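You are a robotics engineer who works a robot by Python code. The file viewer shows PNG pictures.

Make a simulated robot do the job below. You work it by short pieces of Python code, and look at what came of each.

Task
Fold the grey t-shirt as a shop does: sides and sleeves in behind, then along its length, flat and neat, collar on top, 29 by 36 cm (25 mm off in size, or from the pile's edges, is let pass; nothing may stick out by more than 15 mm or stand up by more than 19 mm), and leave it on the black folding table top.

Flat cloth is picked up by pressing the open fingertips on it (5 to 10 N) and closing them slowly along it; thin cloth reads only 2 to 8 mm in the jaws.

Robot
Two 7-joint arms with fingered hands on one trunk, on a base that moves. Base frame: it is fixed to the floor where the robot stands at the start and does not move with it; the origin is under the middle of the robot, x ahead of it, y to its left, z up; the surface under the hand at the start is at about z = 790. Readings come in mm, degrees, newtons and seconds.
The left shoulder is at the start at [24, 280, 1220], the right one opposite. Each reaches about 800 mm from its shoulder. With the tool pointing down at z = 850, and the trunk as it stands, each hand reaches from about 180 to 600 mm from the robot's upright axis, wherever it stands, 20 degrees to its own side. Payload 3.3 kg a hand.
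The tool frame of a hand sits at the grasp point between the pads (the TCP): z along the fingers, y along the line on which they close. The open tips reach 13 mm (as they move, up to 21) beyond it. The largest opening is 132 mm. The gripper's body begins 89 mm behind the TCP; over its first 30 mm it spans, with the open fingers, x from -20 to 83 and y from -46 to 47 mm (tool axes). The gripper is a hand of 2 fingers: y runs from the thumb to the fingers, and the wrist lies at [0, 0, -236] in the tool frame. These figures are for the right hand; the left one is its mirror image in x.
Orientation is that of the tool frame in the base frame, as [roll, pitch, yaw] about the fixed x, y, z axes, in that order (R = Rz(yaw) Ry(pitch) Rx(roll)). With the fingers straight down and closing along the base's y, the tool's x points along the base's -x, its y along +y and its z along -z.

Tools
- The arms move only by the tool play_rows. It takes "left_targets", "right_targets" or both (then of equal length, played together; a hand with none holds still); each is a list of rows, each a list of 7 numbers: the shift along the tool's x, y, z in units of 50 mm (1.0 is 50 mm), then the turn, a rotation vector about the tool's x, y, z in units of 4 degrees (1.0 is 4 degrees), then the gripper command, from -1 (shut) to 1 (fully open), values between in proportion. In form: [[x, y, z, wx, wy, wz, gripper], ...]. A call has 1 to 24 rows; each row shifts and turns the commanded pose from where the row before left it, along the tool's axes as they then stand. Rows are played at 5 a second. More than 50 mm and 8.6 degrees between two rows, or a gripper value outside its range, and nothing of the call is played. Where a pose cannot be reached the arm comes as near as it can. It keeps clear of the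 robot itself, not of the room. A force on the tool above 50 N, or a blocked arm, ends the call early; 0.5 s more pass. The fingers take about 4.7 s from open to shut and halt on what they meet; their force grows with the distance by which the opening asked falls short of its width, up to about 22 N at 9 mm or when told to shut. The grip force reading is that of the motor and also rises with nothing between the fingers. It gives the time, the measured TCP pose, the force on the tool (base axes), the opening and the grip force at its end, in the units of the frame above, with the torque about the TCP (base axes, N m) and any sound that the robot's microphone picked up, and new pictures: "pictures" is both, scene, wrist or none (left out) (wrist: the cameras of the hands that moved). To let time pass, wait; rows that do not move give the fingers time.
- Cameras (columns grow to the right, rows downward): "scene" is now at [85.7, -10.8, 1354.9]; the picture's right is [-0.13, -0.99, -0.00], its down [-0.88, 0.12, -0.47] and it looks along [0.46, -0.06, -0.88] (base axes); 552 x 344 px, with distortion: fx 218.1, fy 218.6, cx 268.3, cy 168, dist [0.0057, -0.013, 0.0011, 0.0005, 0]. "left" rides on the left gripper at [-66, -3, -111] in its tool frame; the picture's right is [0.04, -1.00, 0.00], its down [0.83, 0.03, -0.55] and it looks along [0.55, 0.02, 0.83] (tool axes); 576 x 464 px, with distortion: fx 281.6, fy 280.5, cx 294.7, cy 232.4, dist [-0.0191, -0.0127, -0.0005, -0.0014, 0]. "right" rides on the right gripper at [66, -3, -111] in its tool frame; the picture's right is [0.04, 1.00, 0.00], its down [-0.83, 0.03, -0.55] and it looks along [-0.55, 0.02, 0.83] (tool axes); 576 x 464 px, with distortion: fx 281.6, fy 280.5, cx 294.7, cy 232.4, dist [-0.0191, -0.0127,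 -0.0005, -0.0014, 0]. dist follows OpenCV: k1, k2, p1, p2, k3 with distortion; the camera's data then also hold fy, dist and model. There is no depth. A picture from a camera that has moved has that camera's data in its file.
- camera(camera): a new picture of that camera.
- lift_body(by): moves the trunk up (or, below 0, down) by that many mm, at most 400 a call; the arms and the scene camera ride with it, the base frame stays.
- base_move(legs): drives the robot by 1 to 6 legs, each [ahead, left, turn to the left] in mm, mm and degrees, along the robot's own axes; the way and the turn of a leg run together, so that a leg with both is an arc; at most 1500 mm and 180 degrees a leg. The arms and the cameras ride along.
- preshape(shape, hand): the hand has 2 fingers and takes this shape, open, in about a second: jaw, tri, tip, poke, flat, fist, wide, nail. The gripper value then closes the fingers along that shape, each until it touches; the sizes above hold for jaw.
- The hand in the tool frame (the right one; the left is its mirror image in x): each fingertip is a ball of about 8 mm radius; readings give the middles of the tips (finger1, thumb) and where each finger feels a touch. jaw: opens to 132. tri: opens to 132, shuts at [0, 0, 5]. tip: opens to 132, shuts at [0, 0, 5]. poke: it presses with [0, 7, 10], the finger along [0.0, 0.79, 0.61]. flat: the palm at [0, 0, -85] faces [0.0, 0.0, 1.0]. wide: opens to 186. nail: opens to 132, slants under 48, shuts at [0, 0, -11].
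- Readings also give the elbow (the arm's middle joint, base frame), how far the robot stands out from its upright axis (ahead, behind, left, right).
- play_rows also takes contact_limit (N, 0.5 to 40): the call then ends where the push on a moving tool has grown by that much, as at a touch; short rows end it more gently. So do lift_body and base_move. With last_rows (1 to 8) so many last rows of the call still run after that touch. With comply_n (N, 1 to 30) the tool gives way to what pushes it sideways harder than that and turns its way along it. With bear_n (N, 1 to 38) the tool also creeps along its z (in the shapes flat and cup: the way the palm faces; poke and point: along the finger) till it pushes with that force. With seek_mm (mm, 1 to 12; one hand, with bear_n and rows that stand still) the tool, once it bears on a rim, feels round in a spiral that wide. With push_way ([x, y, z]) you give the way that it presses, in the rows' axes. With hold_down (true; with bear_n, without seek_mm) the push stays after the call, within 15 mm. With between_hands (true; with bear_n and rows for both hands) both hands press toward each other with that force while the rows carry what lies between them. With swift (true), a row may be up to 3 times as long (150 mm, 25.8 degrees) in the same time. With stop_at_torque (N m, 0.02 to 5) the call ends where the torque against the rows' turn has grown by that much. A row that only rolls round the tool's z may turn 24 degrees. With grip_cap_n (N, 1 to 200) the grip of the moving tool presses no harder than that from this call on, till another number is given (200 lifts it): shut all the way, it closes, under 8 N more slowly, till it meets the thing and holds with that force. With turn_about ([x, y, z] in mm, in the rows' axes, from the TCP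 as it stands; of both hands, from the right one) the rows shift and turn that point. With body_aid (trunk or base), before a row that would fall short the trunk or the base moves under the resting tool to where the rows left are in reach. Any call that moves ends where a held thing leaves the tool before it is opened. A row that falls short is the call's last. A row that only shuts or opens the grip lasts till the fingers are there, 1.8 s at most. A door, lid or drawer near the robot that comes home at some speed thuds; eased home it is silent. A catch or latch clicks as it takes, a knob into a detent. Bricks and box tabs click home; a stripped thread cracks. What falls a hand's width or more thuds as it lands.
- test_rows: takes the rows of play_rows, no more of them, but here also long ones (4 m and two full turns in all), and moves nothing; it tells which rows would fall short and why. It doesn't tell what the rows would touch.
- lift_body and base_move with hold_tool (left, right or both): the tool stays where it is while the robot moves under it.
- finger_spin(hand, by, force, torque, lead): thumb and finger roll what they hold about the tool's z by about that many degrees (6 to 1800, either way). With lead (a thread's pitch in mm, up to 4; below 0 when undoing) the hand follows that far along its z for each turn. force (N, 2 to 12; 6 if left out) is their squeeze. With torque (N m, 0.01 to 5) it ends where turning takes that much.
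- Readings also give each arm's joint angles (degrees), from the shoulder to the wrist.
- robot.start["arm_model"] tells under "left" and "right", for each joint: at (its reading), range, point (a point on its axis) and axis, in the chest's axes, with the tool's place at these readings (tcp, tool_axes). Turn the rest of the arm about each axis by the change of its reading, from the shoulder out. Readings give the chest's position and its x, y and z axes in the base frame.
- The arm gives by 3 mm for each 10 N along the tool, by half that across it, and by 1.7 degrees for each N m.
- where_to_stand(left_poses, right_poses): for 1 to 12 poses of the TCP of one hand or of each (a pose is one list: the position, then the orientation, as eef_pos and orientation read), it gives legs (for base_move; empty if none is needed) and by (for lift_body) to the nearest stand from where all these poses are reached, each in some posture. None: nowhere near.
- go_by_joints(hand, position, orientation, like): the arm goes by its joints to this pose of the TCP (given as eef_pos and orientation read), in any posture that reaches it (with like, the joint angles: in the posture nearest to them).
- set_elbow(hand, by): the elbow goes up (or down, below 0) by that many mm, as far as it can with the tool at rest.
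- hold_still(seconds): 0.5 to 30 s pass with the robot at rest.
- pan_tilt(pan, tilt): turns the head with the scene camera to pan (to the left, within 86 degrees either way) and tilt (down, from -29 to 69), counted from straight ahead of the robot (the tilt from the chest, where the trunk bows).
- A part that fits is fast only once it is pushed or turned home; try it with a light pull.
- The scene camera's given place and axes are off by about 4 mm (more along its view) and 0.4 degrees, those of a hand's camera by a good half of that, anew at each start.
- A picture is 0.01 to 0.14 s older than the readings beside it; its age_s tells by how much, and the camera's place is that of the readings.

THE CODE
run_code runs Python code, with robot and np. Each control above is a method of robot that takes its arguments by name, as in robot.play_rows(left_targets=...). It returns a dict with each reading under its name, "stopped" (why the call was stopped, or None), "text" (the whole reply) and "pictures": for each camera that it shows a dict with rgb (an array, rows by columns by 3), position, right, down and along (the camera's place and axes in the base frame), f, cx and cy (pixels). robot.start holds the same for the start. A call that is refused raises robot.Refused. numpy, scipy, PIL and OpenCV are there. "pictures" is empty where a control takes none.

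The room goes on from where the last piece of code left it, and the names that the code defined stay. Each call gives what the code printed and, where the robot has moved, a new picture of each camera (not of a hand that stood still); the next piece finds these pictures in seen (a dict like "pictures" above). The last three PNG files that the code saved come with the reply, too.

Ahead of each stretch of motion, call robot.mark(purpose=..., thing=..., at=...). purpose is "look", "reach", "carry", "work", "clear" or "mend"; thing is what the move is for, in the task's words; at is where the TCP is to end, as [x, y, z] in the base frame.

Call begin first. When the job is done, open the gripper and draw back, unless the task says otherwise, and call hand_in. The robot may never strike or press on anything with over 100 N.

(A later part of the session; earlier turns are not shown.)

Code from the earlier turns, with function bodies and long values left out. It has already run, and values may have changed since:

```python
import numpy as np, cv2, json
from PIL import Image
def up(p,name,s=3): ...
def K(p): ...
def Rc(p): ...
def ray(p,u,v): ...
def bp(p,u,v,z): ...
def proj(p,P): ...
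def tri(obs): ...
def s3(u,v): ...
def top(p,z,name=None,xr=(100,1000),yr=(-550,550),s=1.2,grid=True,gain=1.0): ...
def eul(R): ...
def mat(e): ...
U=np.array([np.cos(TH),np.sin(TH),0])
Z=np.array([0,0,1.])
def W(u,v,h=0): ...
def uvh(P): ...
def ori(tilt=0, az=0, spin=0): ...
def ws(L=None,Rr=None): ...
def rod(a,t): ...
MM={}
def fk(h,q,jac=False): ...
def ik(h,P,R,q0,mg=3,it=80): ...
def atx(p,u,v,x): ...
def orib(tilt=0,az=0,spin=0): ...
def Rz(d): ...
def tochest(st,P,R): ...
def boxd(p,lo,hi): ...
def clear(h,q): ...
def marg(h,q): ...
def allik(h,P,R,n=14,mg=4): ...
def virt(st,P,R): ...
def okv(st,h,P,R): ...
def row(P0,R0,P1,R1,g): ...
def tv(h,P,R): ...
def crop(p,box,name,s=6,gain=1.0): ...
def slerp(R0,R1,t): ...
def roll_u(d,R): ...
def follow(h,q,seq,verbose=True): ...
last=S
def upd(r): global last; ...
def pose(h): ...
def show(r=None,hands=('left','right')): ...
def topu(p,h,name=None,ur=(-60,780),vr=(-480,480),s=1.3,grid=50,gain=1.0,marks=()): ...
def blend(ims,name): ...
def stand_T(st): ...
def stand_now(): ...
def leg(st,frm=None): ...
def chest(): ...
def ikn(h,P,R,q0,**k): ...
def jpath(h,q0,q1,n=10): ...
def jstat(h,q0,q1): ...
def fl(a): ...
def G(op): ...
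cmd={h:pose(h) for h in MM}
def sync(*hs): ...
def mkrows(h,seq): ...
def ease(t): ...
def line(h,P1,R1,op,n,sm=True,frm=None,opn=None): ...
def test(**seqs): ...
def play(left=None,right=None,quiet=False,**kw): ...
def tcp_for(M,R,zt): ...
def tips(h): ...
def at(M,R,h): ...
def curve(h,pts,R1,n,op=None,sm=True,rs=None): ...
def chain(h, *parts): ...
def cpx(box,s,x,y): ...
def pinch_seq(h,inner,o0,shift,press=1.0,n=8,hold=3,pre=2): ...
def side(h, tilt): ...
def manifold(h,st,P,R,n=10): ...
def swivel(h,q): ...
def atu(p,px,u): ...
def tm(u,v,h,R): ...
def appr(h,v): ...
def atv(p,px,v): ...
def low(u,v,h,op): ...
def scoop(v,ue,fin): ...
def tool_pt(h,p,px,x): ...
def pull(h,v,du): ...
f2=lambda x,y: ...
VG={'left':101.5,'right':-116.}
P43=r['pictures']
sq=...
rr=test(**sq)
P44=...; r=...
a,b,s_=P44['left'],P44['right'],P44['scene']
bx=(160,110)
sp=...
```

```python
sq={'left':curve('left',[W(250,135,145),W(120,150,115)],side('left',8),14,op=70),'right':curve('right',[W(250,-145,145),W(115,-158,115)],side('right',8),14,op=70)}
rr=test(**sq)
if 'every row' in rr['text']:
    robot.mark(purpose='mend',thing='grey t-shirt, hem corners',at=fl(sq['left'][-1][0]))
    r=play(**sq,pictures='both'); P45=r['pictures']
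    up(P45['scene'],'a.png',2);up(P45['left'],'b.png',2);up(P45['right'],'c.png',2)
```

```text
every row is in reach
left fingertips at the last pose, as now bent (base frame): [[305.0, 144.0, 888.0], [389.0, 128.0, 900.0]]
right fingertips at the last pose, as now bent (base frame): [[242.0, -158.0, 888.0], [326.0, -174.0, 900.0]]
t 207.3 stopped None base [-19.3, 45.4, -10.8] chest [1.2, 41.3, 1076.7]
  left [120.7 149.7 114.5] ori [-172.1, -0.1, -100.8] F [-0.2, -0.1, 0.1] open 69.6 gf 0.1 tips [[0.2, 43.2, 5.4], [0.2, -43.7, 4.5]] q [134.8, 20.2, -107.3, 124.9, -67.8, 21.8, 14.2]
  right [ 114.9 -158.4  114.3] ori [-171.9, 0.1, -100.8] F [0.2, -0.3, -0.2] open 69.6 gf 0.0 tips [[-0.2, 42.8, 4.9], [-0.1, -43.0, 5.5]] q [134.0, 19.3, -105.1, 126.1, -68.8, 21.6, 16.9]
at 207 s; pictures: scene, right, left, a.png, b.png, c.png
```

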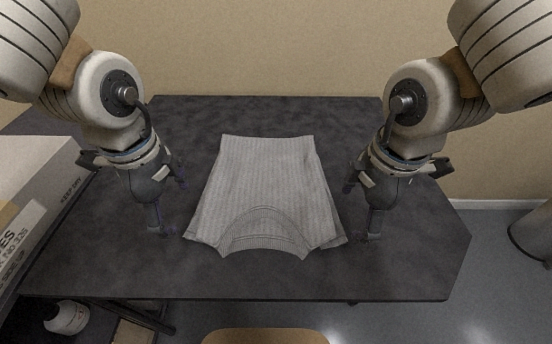

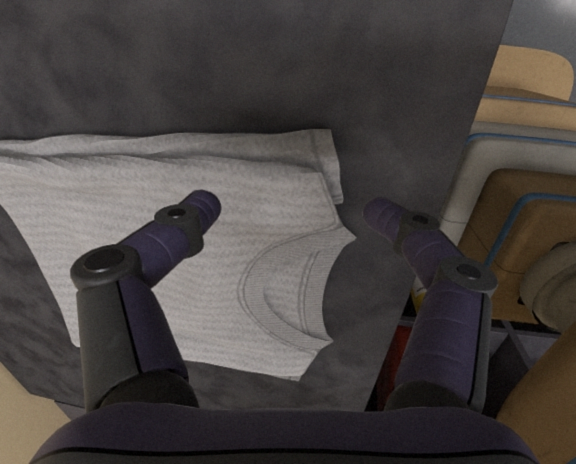

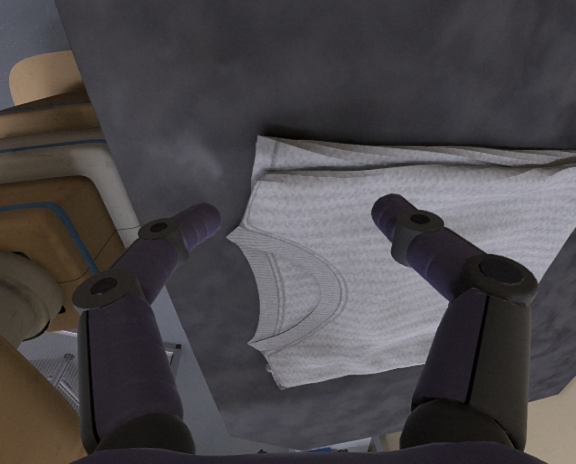

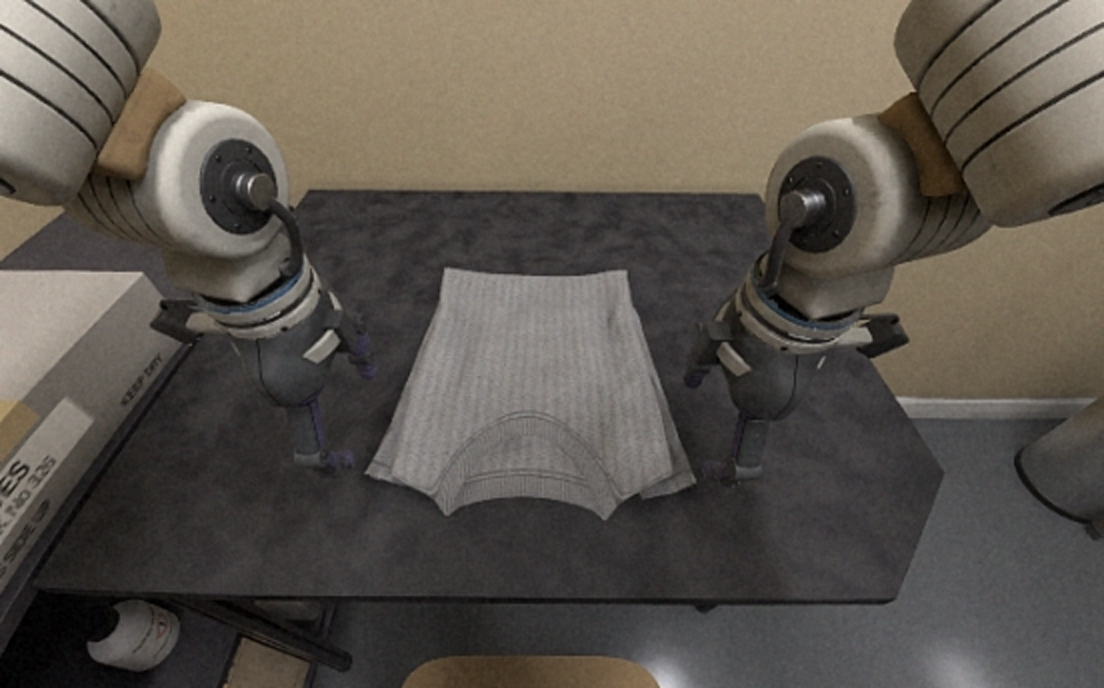

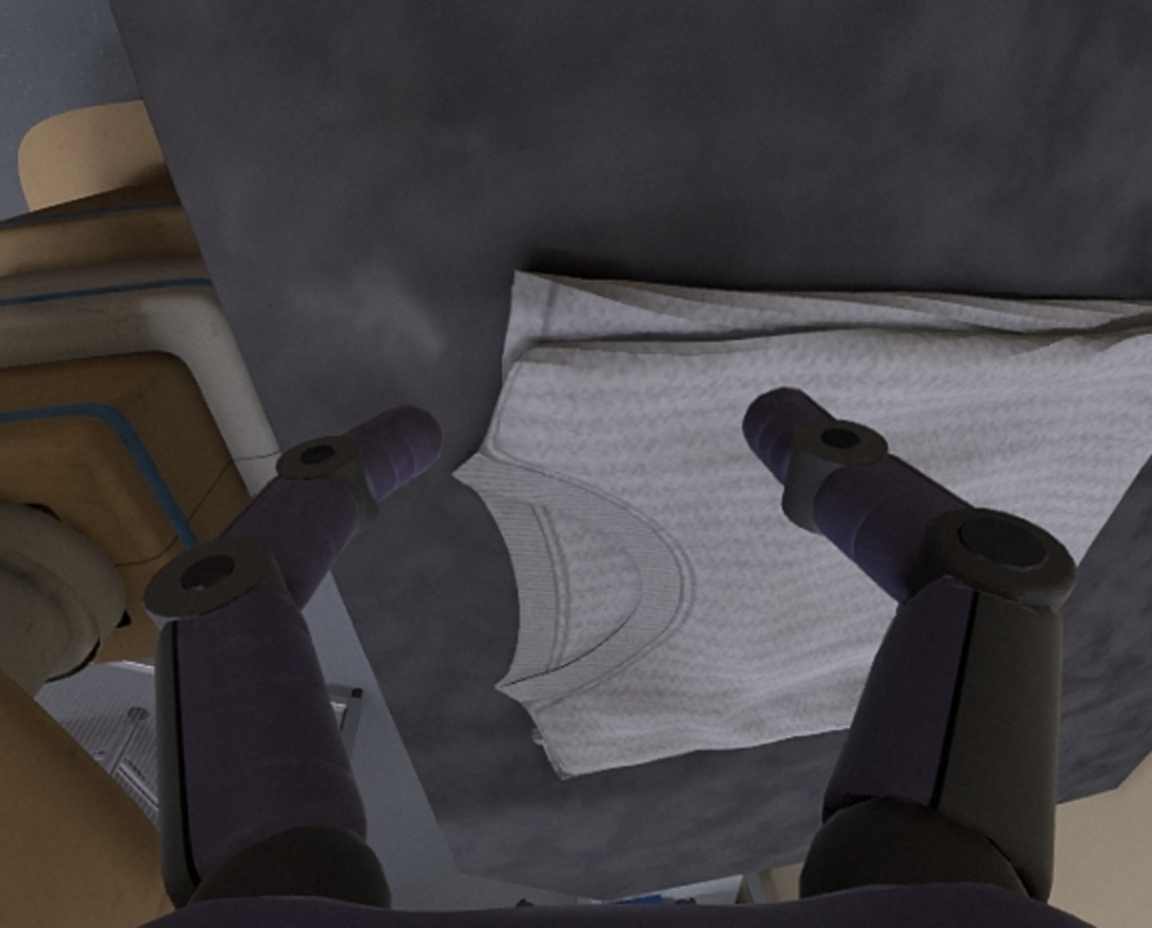

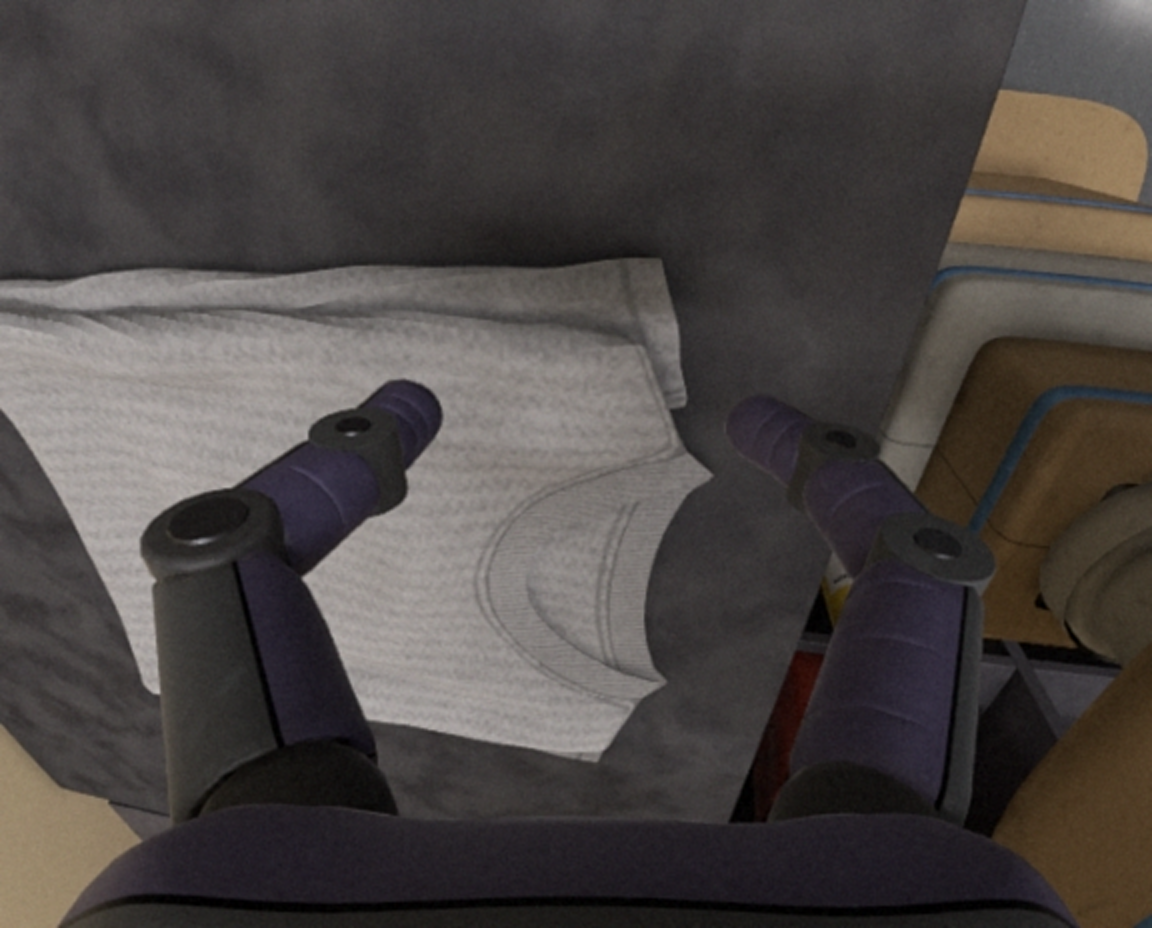

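```python
a,b,s_=P45['left'],P45['right'],P45['scene']
pts={'neckL':((453,474),(667,682)),'neckR':((495,686),(713,475)),'hemL':((515,270),(598,762)),'hemR':((563,779),(661,258)),'flapR':((533,738),(686,405)),'shL':((525,350),(606,752)),'shR':((566,774),(641,345)),'seamL':((491,453),(633,703)),'seamR':((537,709),(675,451))}
M45={}
for k,(p,q) in pts.items():
    X,e=tri([(a,*f2(*p)),(b,*f2(*q))]);M45[k]=X;print(k,uvh(X),np.round(e,1).tolist())
print('edge',[uvh(bp(a,*f2(*q),790)) for q in ((145,100),(330,575),(440,830))],[uvh(bp(b,*f2(*q),790)) for q in ((1003,90),(820,590),(735,810))])
crop(a,(210,120,370,260),'a.png',7,1.4);crop(b,(220,115,380,255),'b.png',7,1.3)
blend([topu(a,20,None,ur=(20,460),vr=(-200,200),s=2.5,grid=50,gain=1.3),topu(b,20,None,ur=(20,460),vr=(-200,200),s=2.5,grid=50,gain=1.3)],'c.png')
```

```text
neckL [71.5 73.5  6.2] [[1.2, -0.2], [0.8, 0.2]]
neckR [ 69.8 -82.8   8.1] [[0.7, -0.2], [0.9, 0.2]]
hemL [108.9 163.8  13.2] [[0.6, -0.0], [0.3, 0.0]]
hemR [ 103.9 -178.7   21.6] [[0.5, -0.0], [1.1, 0.1]]
flapR [  88.  -123.2   21.3] [[0.3, -0.0], [0.5, 0.1]]
shL [106.7 135.9  20.9] [[-2.9, 0.3], [-1.7, -0.3]]
shR [ 107.  -150.9   33. ] [[1.0, -0.1], [1.7, 0.2]]
seamL [90.6 87.6 14.4] [[1.1, -0.1], [0.7, 0.2]]
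seamR [ 91.2 -99.   17.3] [[-1.1, 0.3], [-1.6, -0.2]]
edge [array([  0.5, 223.1,   5. ]), array([ 0.2, 20.1,  5. ]), array([   2.4, -259.9,    5. ])] [array([   5.2, -234.8,    5. ]), array([  5.1, -18. ,   5. ]), array([  3.8, 216.2,   5. ])]
at 207 s; pictures: a.png, b.png, c.png
```

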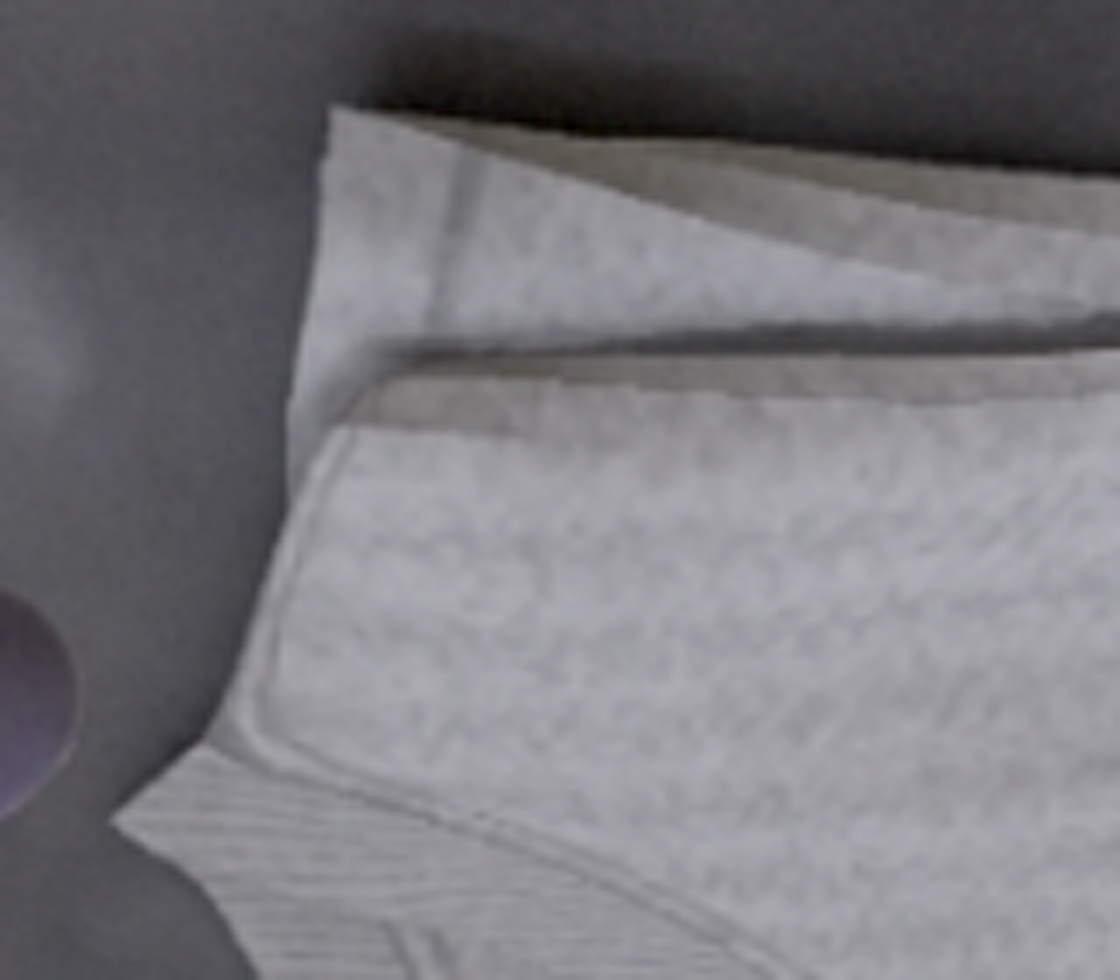

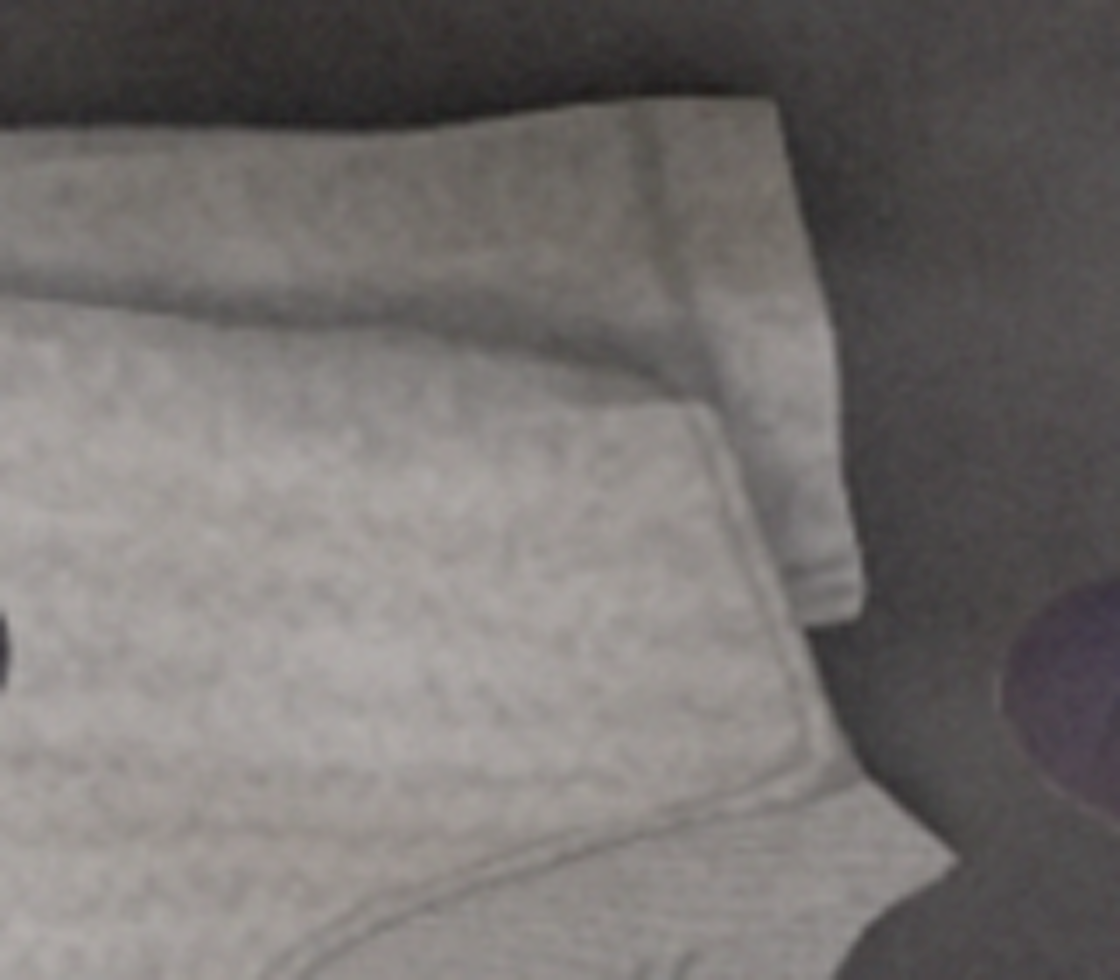

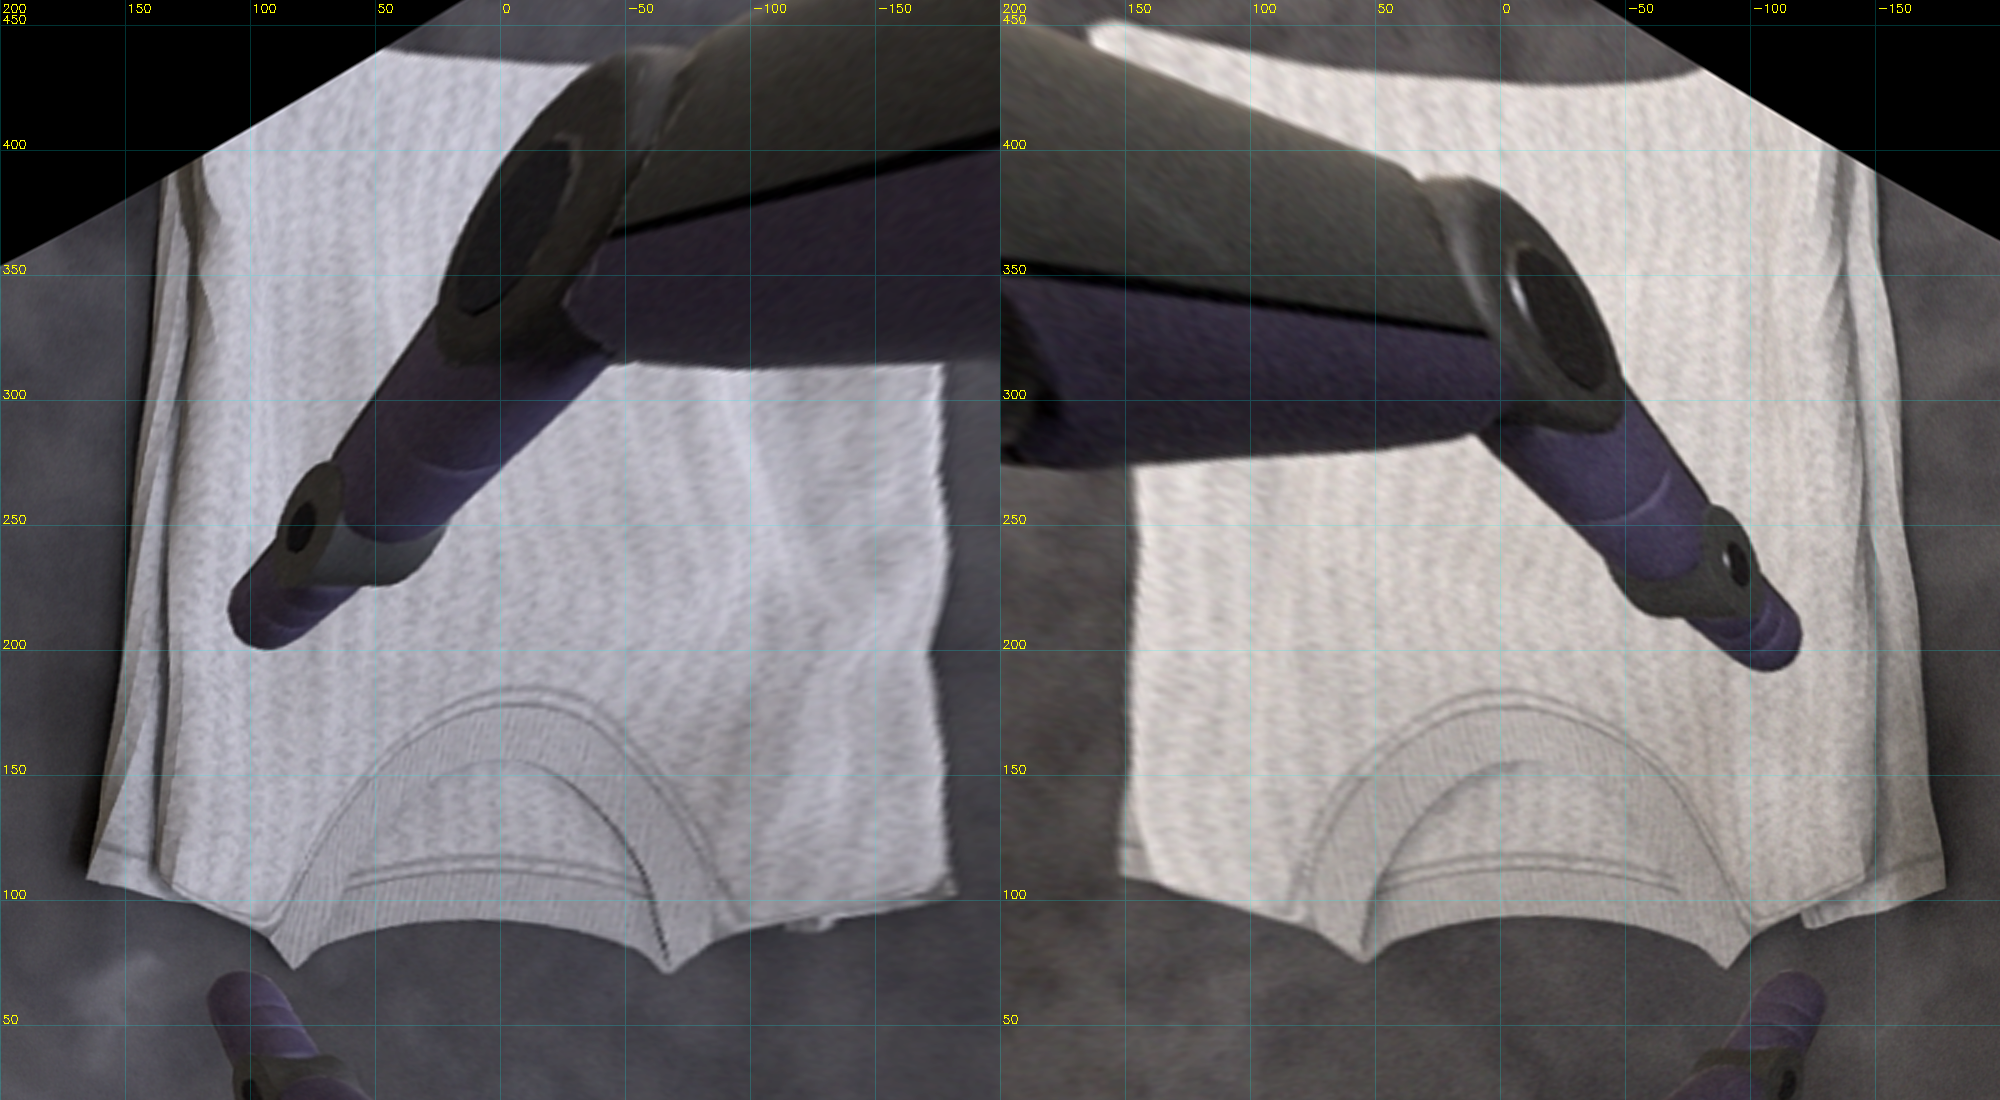

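```python
ims=[]
for k in (22,24,26,28):
    p=globals()['P%d'%k]
    print(k,list(p.keys()) if isinstance(p,dict) else type(p))
    if isinstance(p,dict) and 'scene' in p: ims.append(topu(p['scene'],12,None,ur=(-80,740),vr=(-200,200),s=1.2,grid=50,gain=1.4))
Image.fromarray(np.concatenate(ims,1)).save('a.png')
```

```text
22 ['scene', 'left', 'right']
24 ['scene', 'right', 'left']
26 ['scene', 'right', 'left']
28 ['scene', 'right', 'left']
at 207 s; pictures: a.png
```

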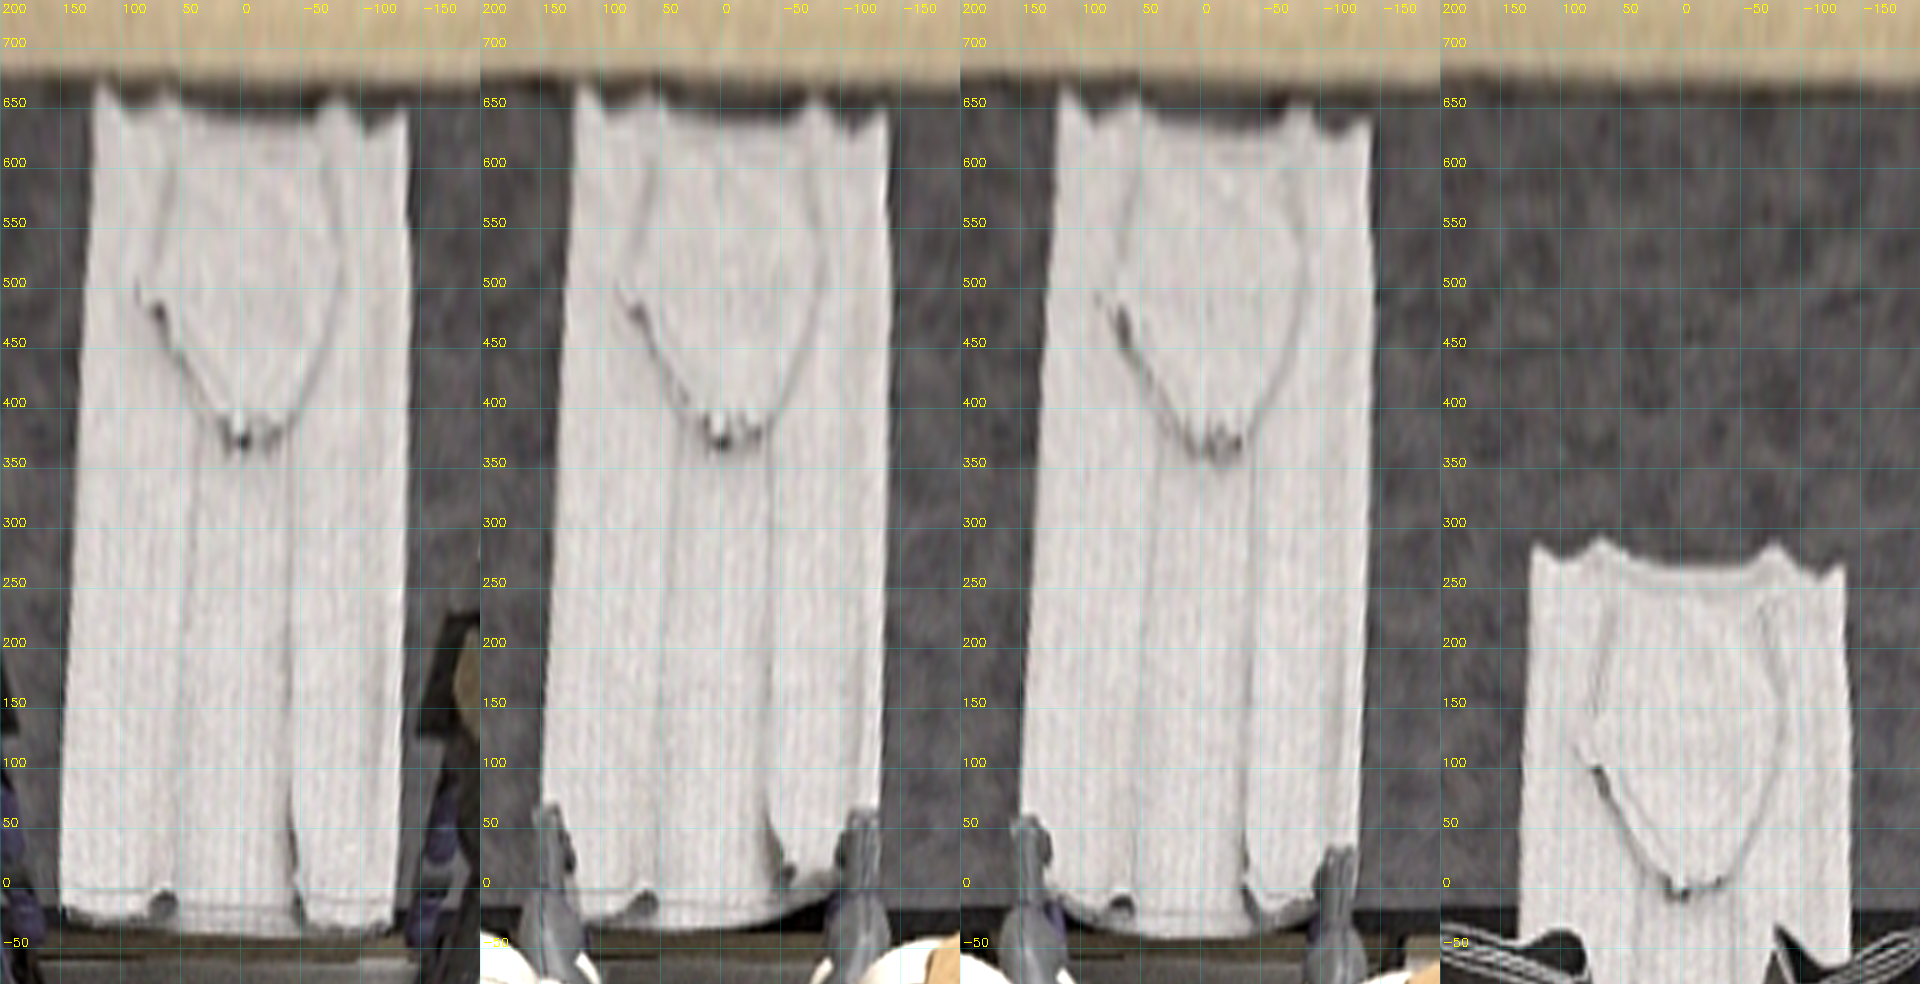

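```python
Rp=ori(0,0,90); Rd=ori(22,0,180)
sqL=curve('left',[tm(126,152,70,Rp),tm(127,152,31,Rp)],Rp,18,op=0)
sqR=curve('right',[W(220,-90,135),tm(320,-15,85,Rd),tm(338,-9,46,Rd)],Rd,18,op=132)
rr=test(left=sqL,right=sqR)
rr2=test(right=sqR[-1:]+[(tm(338,-9,24,Rd),Rd,132),(tm(390,-9,24,Rd),Rd,132)])
follow('right',np.array(last['right_joint angles']),[(stand_now(),p,R) for p,R,o in sqR[2::3]+[(tm(390,-9,24,Rd),Rd,0)]]);
```

```text
right hand would fall short: row 12, 13 (row 12: the arm would meet the robot's body; short by 20.0 mm and 6.0 degrees; no clear posture reaches the last pose from here; it does with the base 71.0 mm ahead and 71.0 to the left; it does with the tool turned by [14.0, -3.0, 6.0] degrees about the base axes; with body_aid the robot looks for a place from which the rows are in reach)
left fingertips at the last pose, as now bent (base frame): [[311.0, 145.0, 815.0], [397.0, 128.0, 815.0]]
right fingertips at the last pose, as now bent (base frame): [[523.0, -103.0, 831.0], [539.0, -19.0, 831.0]]
right hand would fall short: row 1, 2, 3 (row 1: the arm would meet the robot's body; short by 56.0 mm and 19.0 degrees; no clear posture reaches the last pose from here; it does with the base 71.0 mm ahead and 71.0 to the left; it does with the tool turned by [8.0, -12.0, 4.0] degrees about the base axes; with body_aid the robot looks for a place from which the rows are in reach)
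right fingertips at the last pose, as now bent (base frame): [[574.0, -113.0, 809.0], [590.0, -29.0, 809.0]]
   [ 142.4 -141.7  122.8] [ 134.2   13.7 -108.3  115.3  -68.7   22.8    0.9] err 0 marg 15 clr 121 elb [  39.5 -331.3  471.4]
   [ 186.7 -113.7  132.4] [ 134.9    5.1 -112.8  100.9  -67.4   25.   -21.4] err 0 marg 17 clr 99 elb [  40.8 -288.   474.8]
   [240.6 -73.9 133.8] [ 133.7   -6.8 -119.9   81.8  -63.7   28.7  -46.8] err 0 marg 16 clr 69 elb [  41.8 -229.7  463.5]
   [291.3 -33.2 116.6] [ 128.5  -19.1 -130.1   61.5  -57.5   33.9  -69.4] err 0 marg 4 clr 41 elb [  43.6 -172.7  428.4]
   [322.8 -12.8  81.6] [ 113.9  -21.  -118.    43.6  -69.3   18.5 -101.6] err 5 marg 2 clr 46 elb [  64.1 -160.7  368.4]
   [336.1  -9.   50.6] [ 107.9  -21.  -116.3   39.8  -67.3   12.3 -114.6] err 6 marg 2 clr 52 elb [  70.4 -160.4  342.3]
   [388.1  -9.   28.6] [ 109.7  -21.  -145.    43.2  -37.3   28.5  -96.1] err 27 marg 2 clr 56 elb [  74.7 -169.   341.1]
at 207 s; pictures: scene
```

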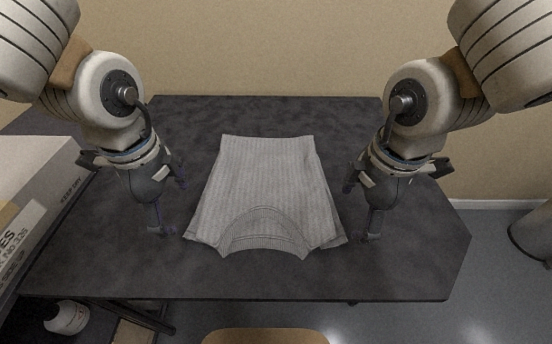

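```python
st=stand_now()
for az in (15,25,35):
    for t in (20,28,36,44):
        R=ori(t,az,180+az); q=np.array([113.9,-10,-118,60,-69.3,18.5,-80]); out=[]
        for u in (340,392):
            p,r_=tochest(st,tm(u,-9,24,R),R); q,e,pts=ik('right',p,r_,q,mg=4); out.append('e%.0f clr%.0f %s'%(e,clear('right',q),q.round()))
        print(az,t,'ydz %.2f'%R[2,1],out)
```

```text
15 20 ydz 0.00 ['e2 clr58 [ 107.  -19. -123.   41.  -58.   20. -126.]', 'e23 clr61 [ 108.  -19. -143.   40.  -36.   32. -113.]']
15 28 ydz 0.00 ['e0 clr66 [ 112.  -13. -127.   63.  -48.    8. -111.]', 'e5 clr61 [ 103.  -19. -127.   36.  -50.   16. -127.]']
15 36 ydz 0.00 ['e0 clr73 [ 113.  -10. -126.   75.  -45.   -7. -105.]', 'e0 clr69 [ 108.  -14. -131.   55.  -41.    3. -115.]']
15 44 ydz 0.00 ['e0 clr77 [ 113.   -9. -128.   83.  -43.  -21. -101.]', 'e0 clr76 [ 109.  -11. -131.   67.  -38.  -12. -110.]']
25 20 ydz 0.00 ['e0 clr61 [ 111.  -17. -132.   49.  -46.   27. -125.]', 'e17 clr62 [ 106.  -19. -143.   36.  -35.   35. -124.]']
25 28 ydz -0.00 ['e0 clr75 [ 113.   -9. -127.   66.  -42.    9. -120.]', 'e0 clr65 [ 106.  -17. -135.   39.  -40.   24. -129.]']
25 36 ydz -0.00 ['e0 clr86 [ 113.   -4. -127.   78.  -38.   -6. -117.]', 'e0 clr80 [ 108.   -9. -130.   58.  -35.    5. -125.]']
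25 44 ydz -0.00 ['e0 clr93 [ 112.   -2. -128.   87.  -33.  -20. -116.]', 'e0 clr91 [ 108.   -4. -130.   70.  -29.  -10. -123.]']
35 20 ydz 0.00 ['e0 clr66 [ 111.  -15. -133.   51.  -42.   29. -134.]', 'e14 clr63 [ 104.  -19. -143.   31.  -35.   40. -136.]']
35 28 ydz 0.00 ['e0 clr83 [ 113.   -6. -128.   67.  -37.   12. -131.]', 'e0 clr71 [ 106.  -14. -135.   40.  -35.   27. -138.]']
35 36 ydz 0.00 ['e0 clr97 [ 112.   -0. -127.   79.  -32.   -2. -130.]', 'e0 clr89 [ 107.   -5. -130.   59.  -30.    9. -136.]']
35 44 ydz -0.00 ['e0 clr108 [ 111.    4. -129.   87.  -25.  -15. -130.]', 'e0 clr103 [ 107.    0. -130.   70.  -22.   -4. -136.]']
at 207 s; pictures: none, as the robot has not moved
```

```python
Rd=ori(38,20,200)
sqL=curve('left',[tm(126,152,70,Rp),tm(127,152,31,Rp)],Rp,20,op=0)
sqR=curve('right',[W(220,-95,130),tm(318,-15,85,Rd),tm(338,-6,46,Rd)],Rd,20,op=132)
rr=test(left=sqL+[sqL[-1]]*2,right=sqR+[(tm(338,-6,24,Rd),Rd,132),(tm(386,-6,24,Rd),Rd,132)])
if 'every row' in rr['text']:
    robot.mark(purpose='mend',thing='grey t-shirt, slide top half even with the hem',at=fl(sqR[-1][0]))
    r=play(left=sqL,right=sqR,pictures='both'); P46=r['pictures']
    for h in MM: print(h,tips(h),last[h+'_ft_torque'])
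    up(P46['scene'],'a.png',2);up(P46['left'],'b.png',2);up(P46['right'],'c.png',2)
```

```text
every row is in reach
left fingertips at the last pose, as now bent (base frame): [[311.0, 145.0, 815.0], [397.0, 128.0, 815.0]]
right fingertips at the last pose, as now bent (base frame): [[585.0, -110.0, 809.0], [571.0, -25.0, 809.0]]
t 212.5 stopped None base [-19.3, 45.4, -10.8] chest [2.0, 41.9, 1077.7]
  left [127.6 151.7  35.2] ori [180.0, -0.3, -100.9] F [0.2, -0.4, -0.1] open 0.0 gf 21.9 tips [[-0.4, 5.0, 6.0], [0.0, -4.2, 5.2]] q [122.5, 17.8, -115.4, 116.7, -63.4, 16.8, 6.7]
  right [336.   -7.   50.1] ori [179.9, -38.0, 9.2] F [-0.3, -0.3, 0.0] open 132.0 gf 0.0 tips [[-0.3, 73.7, 4.4], [0.6, -74.9, 4.9]] q [116.3, -5.4, -124.1, 82.6, -43.8, -9.8, -108.7]
left [array([122.6, 152. ,  29.2]), array([131.8, 151.6,  30. ])] [0.07, 0.03, 0.01]
right [array([363.6, -75.4,  46.5]), array([313.6,  64.6,  46.5])] [0.02, -0.05, 0.03]
at 213 s; pictures: scene, right, left, a.png, b.png, c.png
```

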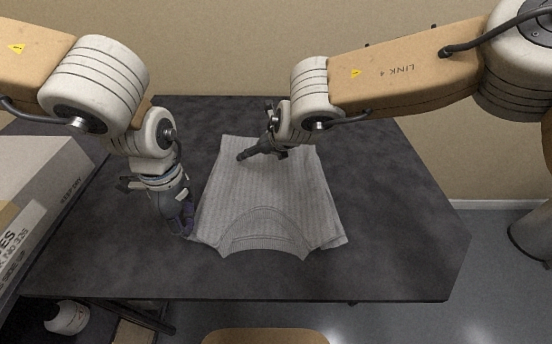

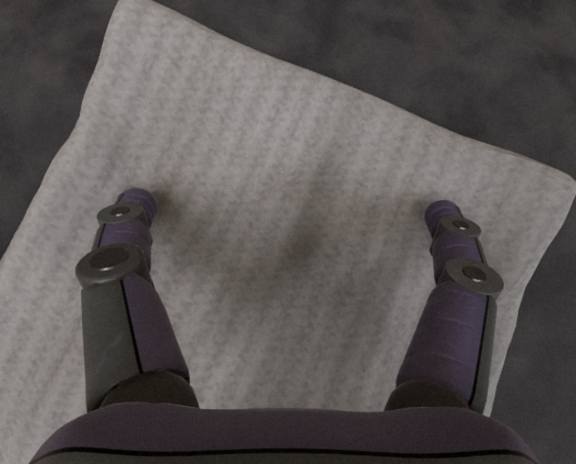

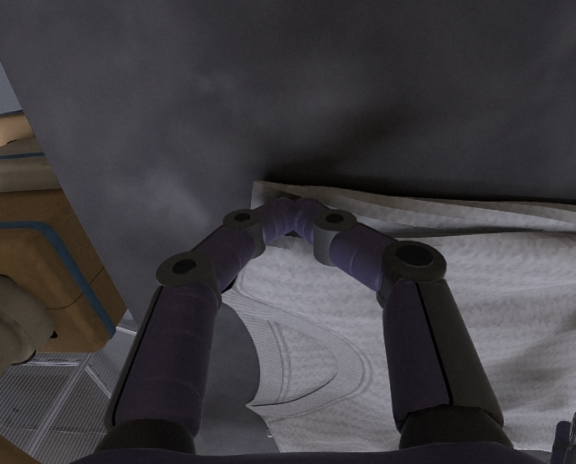

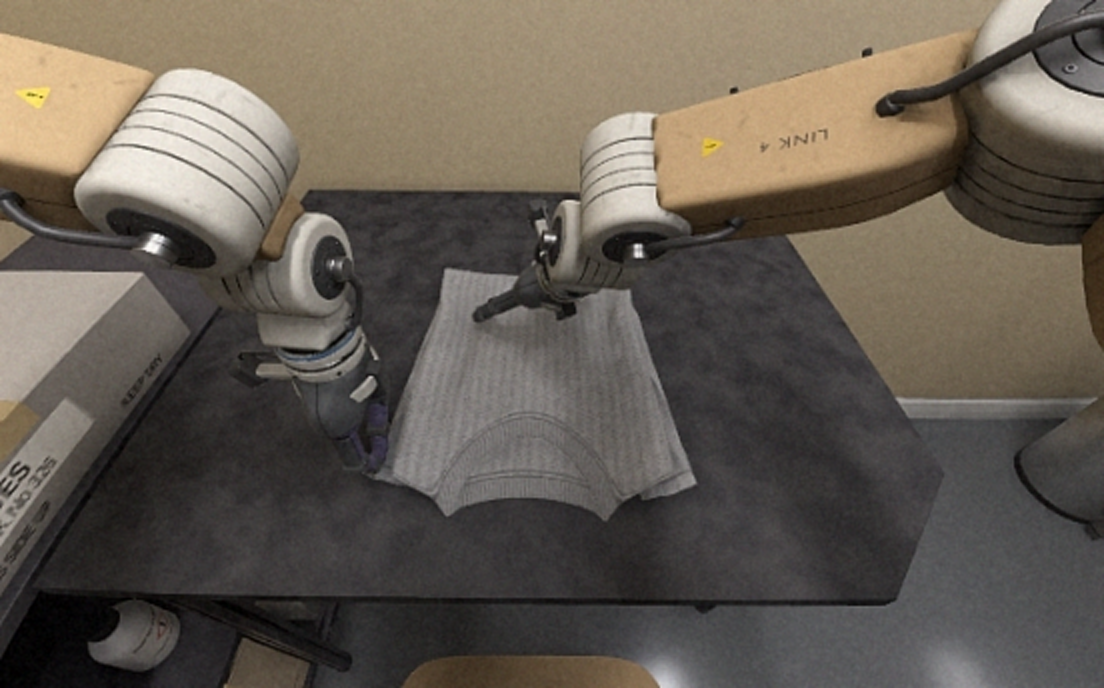

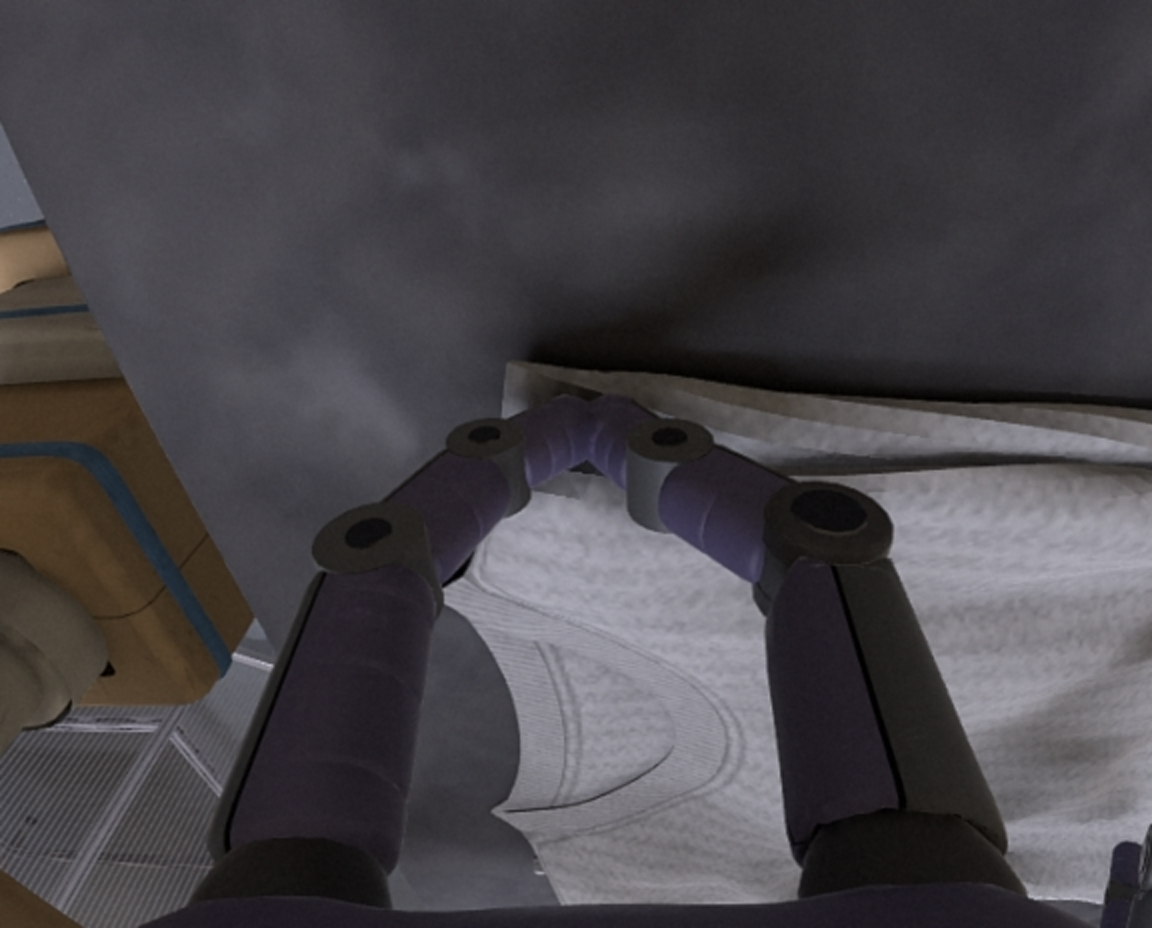

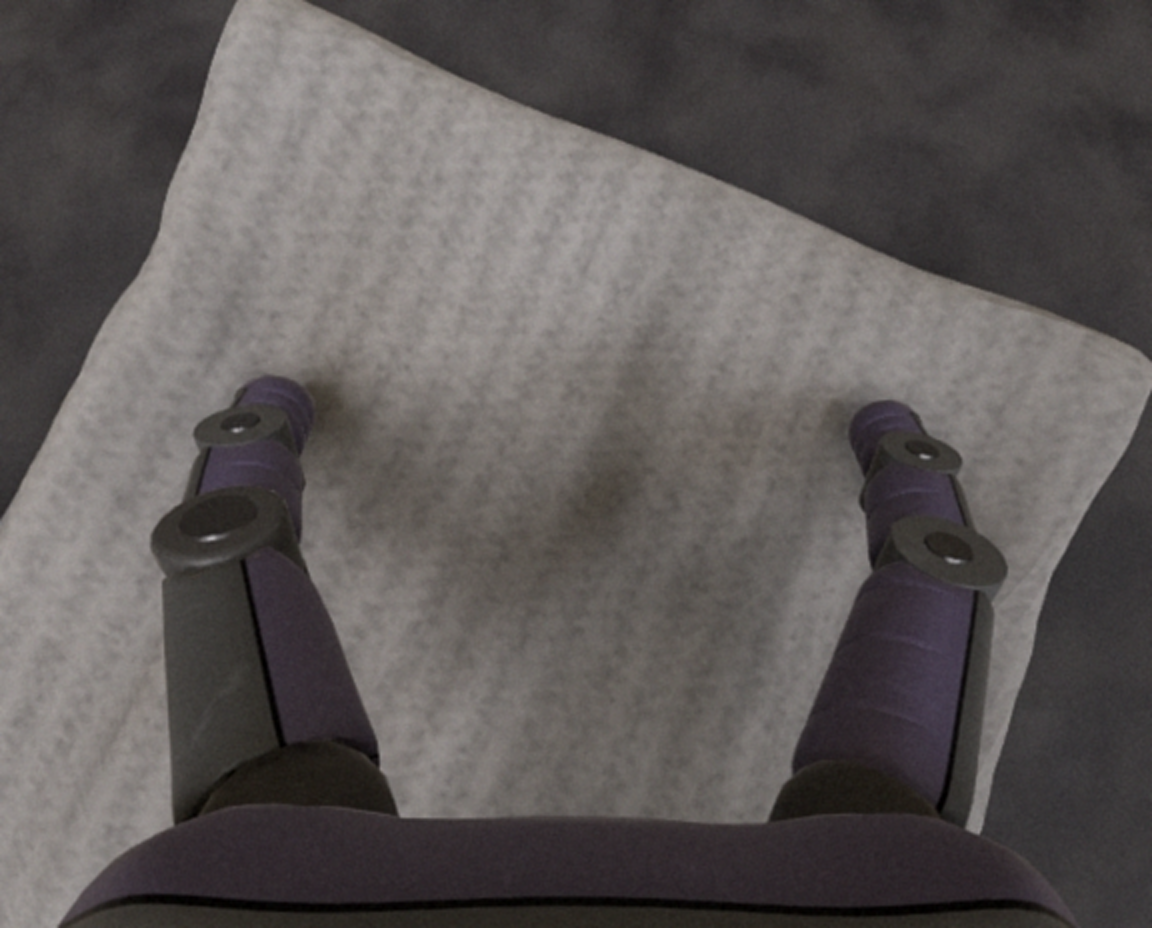

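```python
robot.mark(purpose='mend',thing='grey t-shirt, hold the hem corner',at=fl(tm(127,152,18,Rp)))
r=play(left=line('left',tm(127,152,21,Rp),Rp,0,3)+[(tm(127,152,21,Rp),Rp,0)]*5,bear_n=7,hold_down=True); sync('left'); print(tips('left'))
robot.mark(purpose='mend',thing='grey t-shirt, slide top half even with the hem',at=fl(tm(338,-6,24,Rd)))
r=play(right=line('right',tm(338,-6,19,Rd),Rd,132,9,sm=False),contact_limit=2); print(tips('right'),last['right_ft_torque'],last['left_ft_force'])
```

```text
t 214.7 stopped None base [-19.3, 45.4, -10.8] chest [1.5, 41.8, 1077.8]
  left [127.4 151.8  22.3] ori [-179.9, -0.3, -100.9] F [1.0, -0.2, 7.9] open 0.0 gf 21.9 tips [[-0.4, 5.0, 6.0], [0.0, -3.7, 4.2]] q [120.6, 17.5, -116.2, 116.5, -63.0, 14.6, 6.5]
  ! left_mean force [-0.18, 0.54, 8.84]
  ! right_mean force [-0.13, -0.46, 0.04]
[array([122.4, 152.2,  16.3]), array([131.1, 151.8,  18.1])]
t 217.3 stopped stopped in row 9 (right hand): the force on the tool changed by as much as was asked; the commanded pose now lies on the row's line, as far along as the tool got base [-19.3, 45.4, -10.8] chest [1.5, 41.7, 1077.7]
  right [336.1  -7.6  26.6] ori [180.0, -38.0, 9.2] F [0.1, -0.4, 1.5] open 131.5 gf 0.1 tips [[-0.3, 73.7, 4.4], [0.6, -74.9, 4.9]] q [113.2, -5.9, -125.6, 81.6, -42.1, -12.1, -109.4]
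[array([363.7, -75.9,  22.9]), array([313.6,  64. ,  23.1])] [0.05, -0.03, 0.02] [0.8, -0.1, 7.6]
at 217 s; pictures: scene, right, left
```

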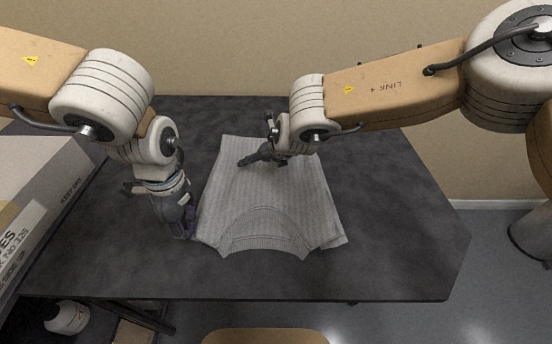

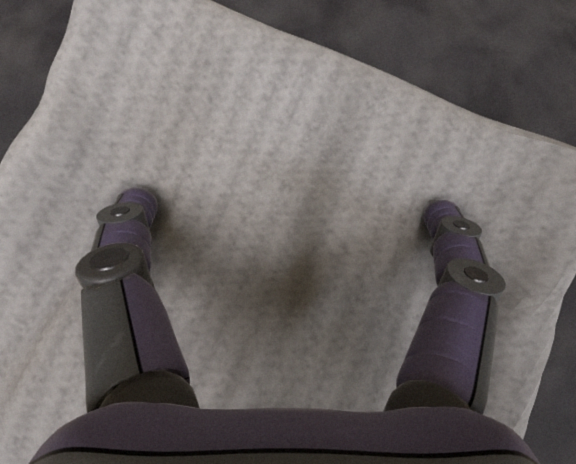

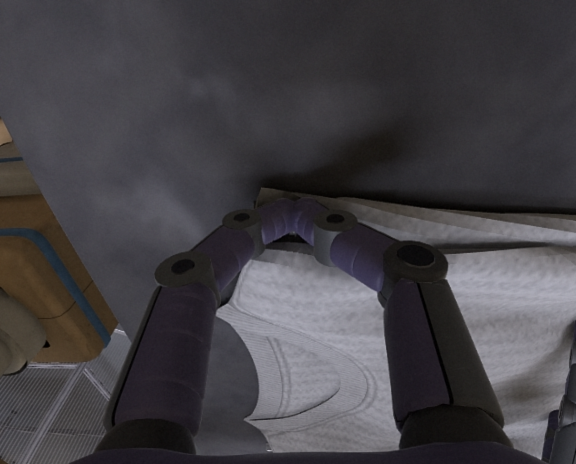

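```python
Ps0=robot.camera(camera='scene')['pictures']['scene']
dn=fl(Rd.T@(-Z)); P0_=cmd['right'][0].copy(); cmd['right']=(P0_,cmd['right'][1])
R0_=cmd['right'][1]
sq=[(P0_,R0_,132)]*2+[(P0_+U*20*(i+1)/6,R0_,132) for i in range(6)]
r=play(right=sq,bear_n=3,push_way=dn,hold_down=True,pictures='both'); sync('right'); P47=r['pictures']
print(tips('right'),last['right_ft_torque'],last['left_ft_force'],tips('left'))
P47['left']=robot.camera(camera='left')['pictures']['left']
blend([topu(p,18,None,ur=(30,480),vr=(-220,220),s=2.2,grid=50,gain=1.4) for p in (Ps0,P47['scene'])],'a.png')
up(P47['left'],'b.png',2);up(P47['right'],'c.png',2)
```

```text
t 219.4 stopped None base [-19.3, 45.4, -10.8] chest [1.1, 41.9, 1077.8]
  right [355.5  -7.1  25.2] ori [180.0, -37.9, 9.2] F [-2.1, 0.0, 3.1] open 131.8 gf 0.1 tips [[0.2, 72.7, 5.0], [0.6, -74.9, 4.9]] q [111.6, -6.9, -126.7, 75.2, -40.4, -8.8, -112.9]
[array([383.5, -74.3,  21.4]), array([333. ,  64.4,  21.7])] [0.07, -0.04, 0.06] [1.1, -0.4, 7.1] [array([122.4, 152.2,  16.3]), array([131.1, 151.8,  18.1])]
at 220 s; pictures: scene, right, a.png, b.png, c.png
```

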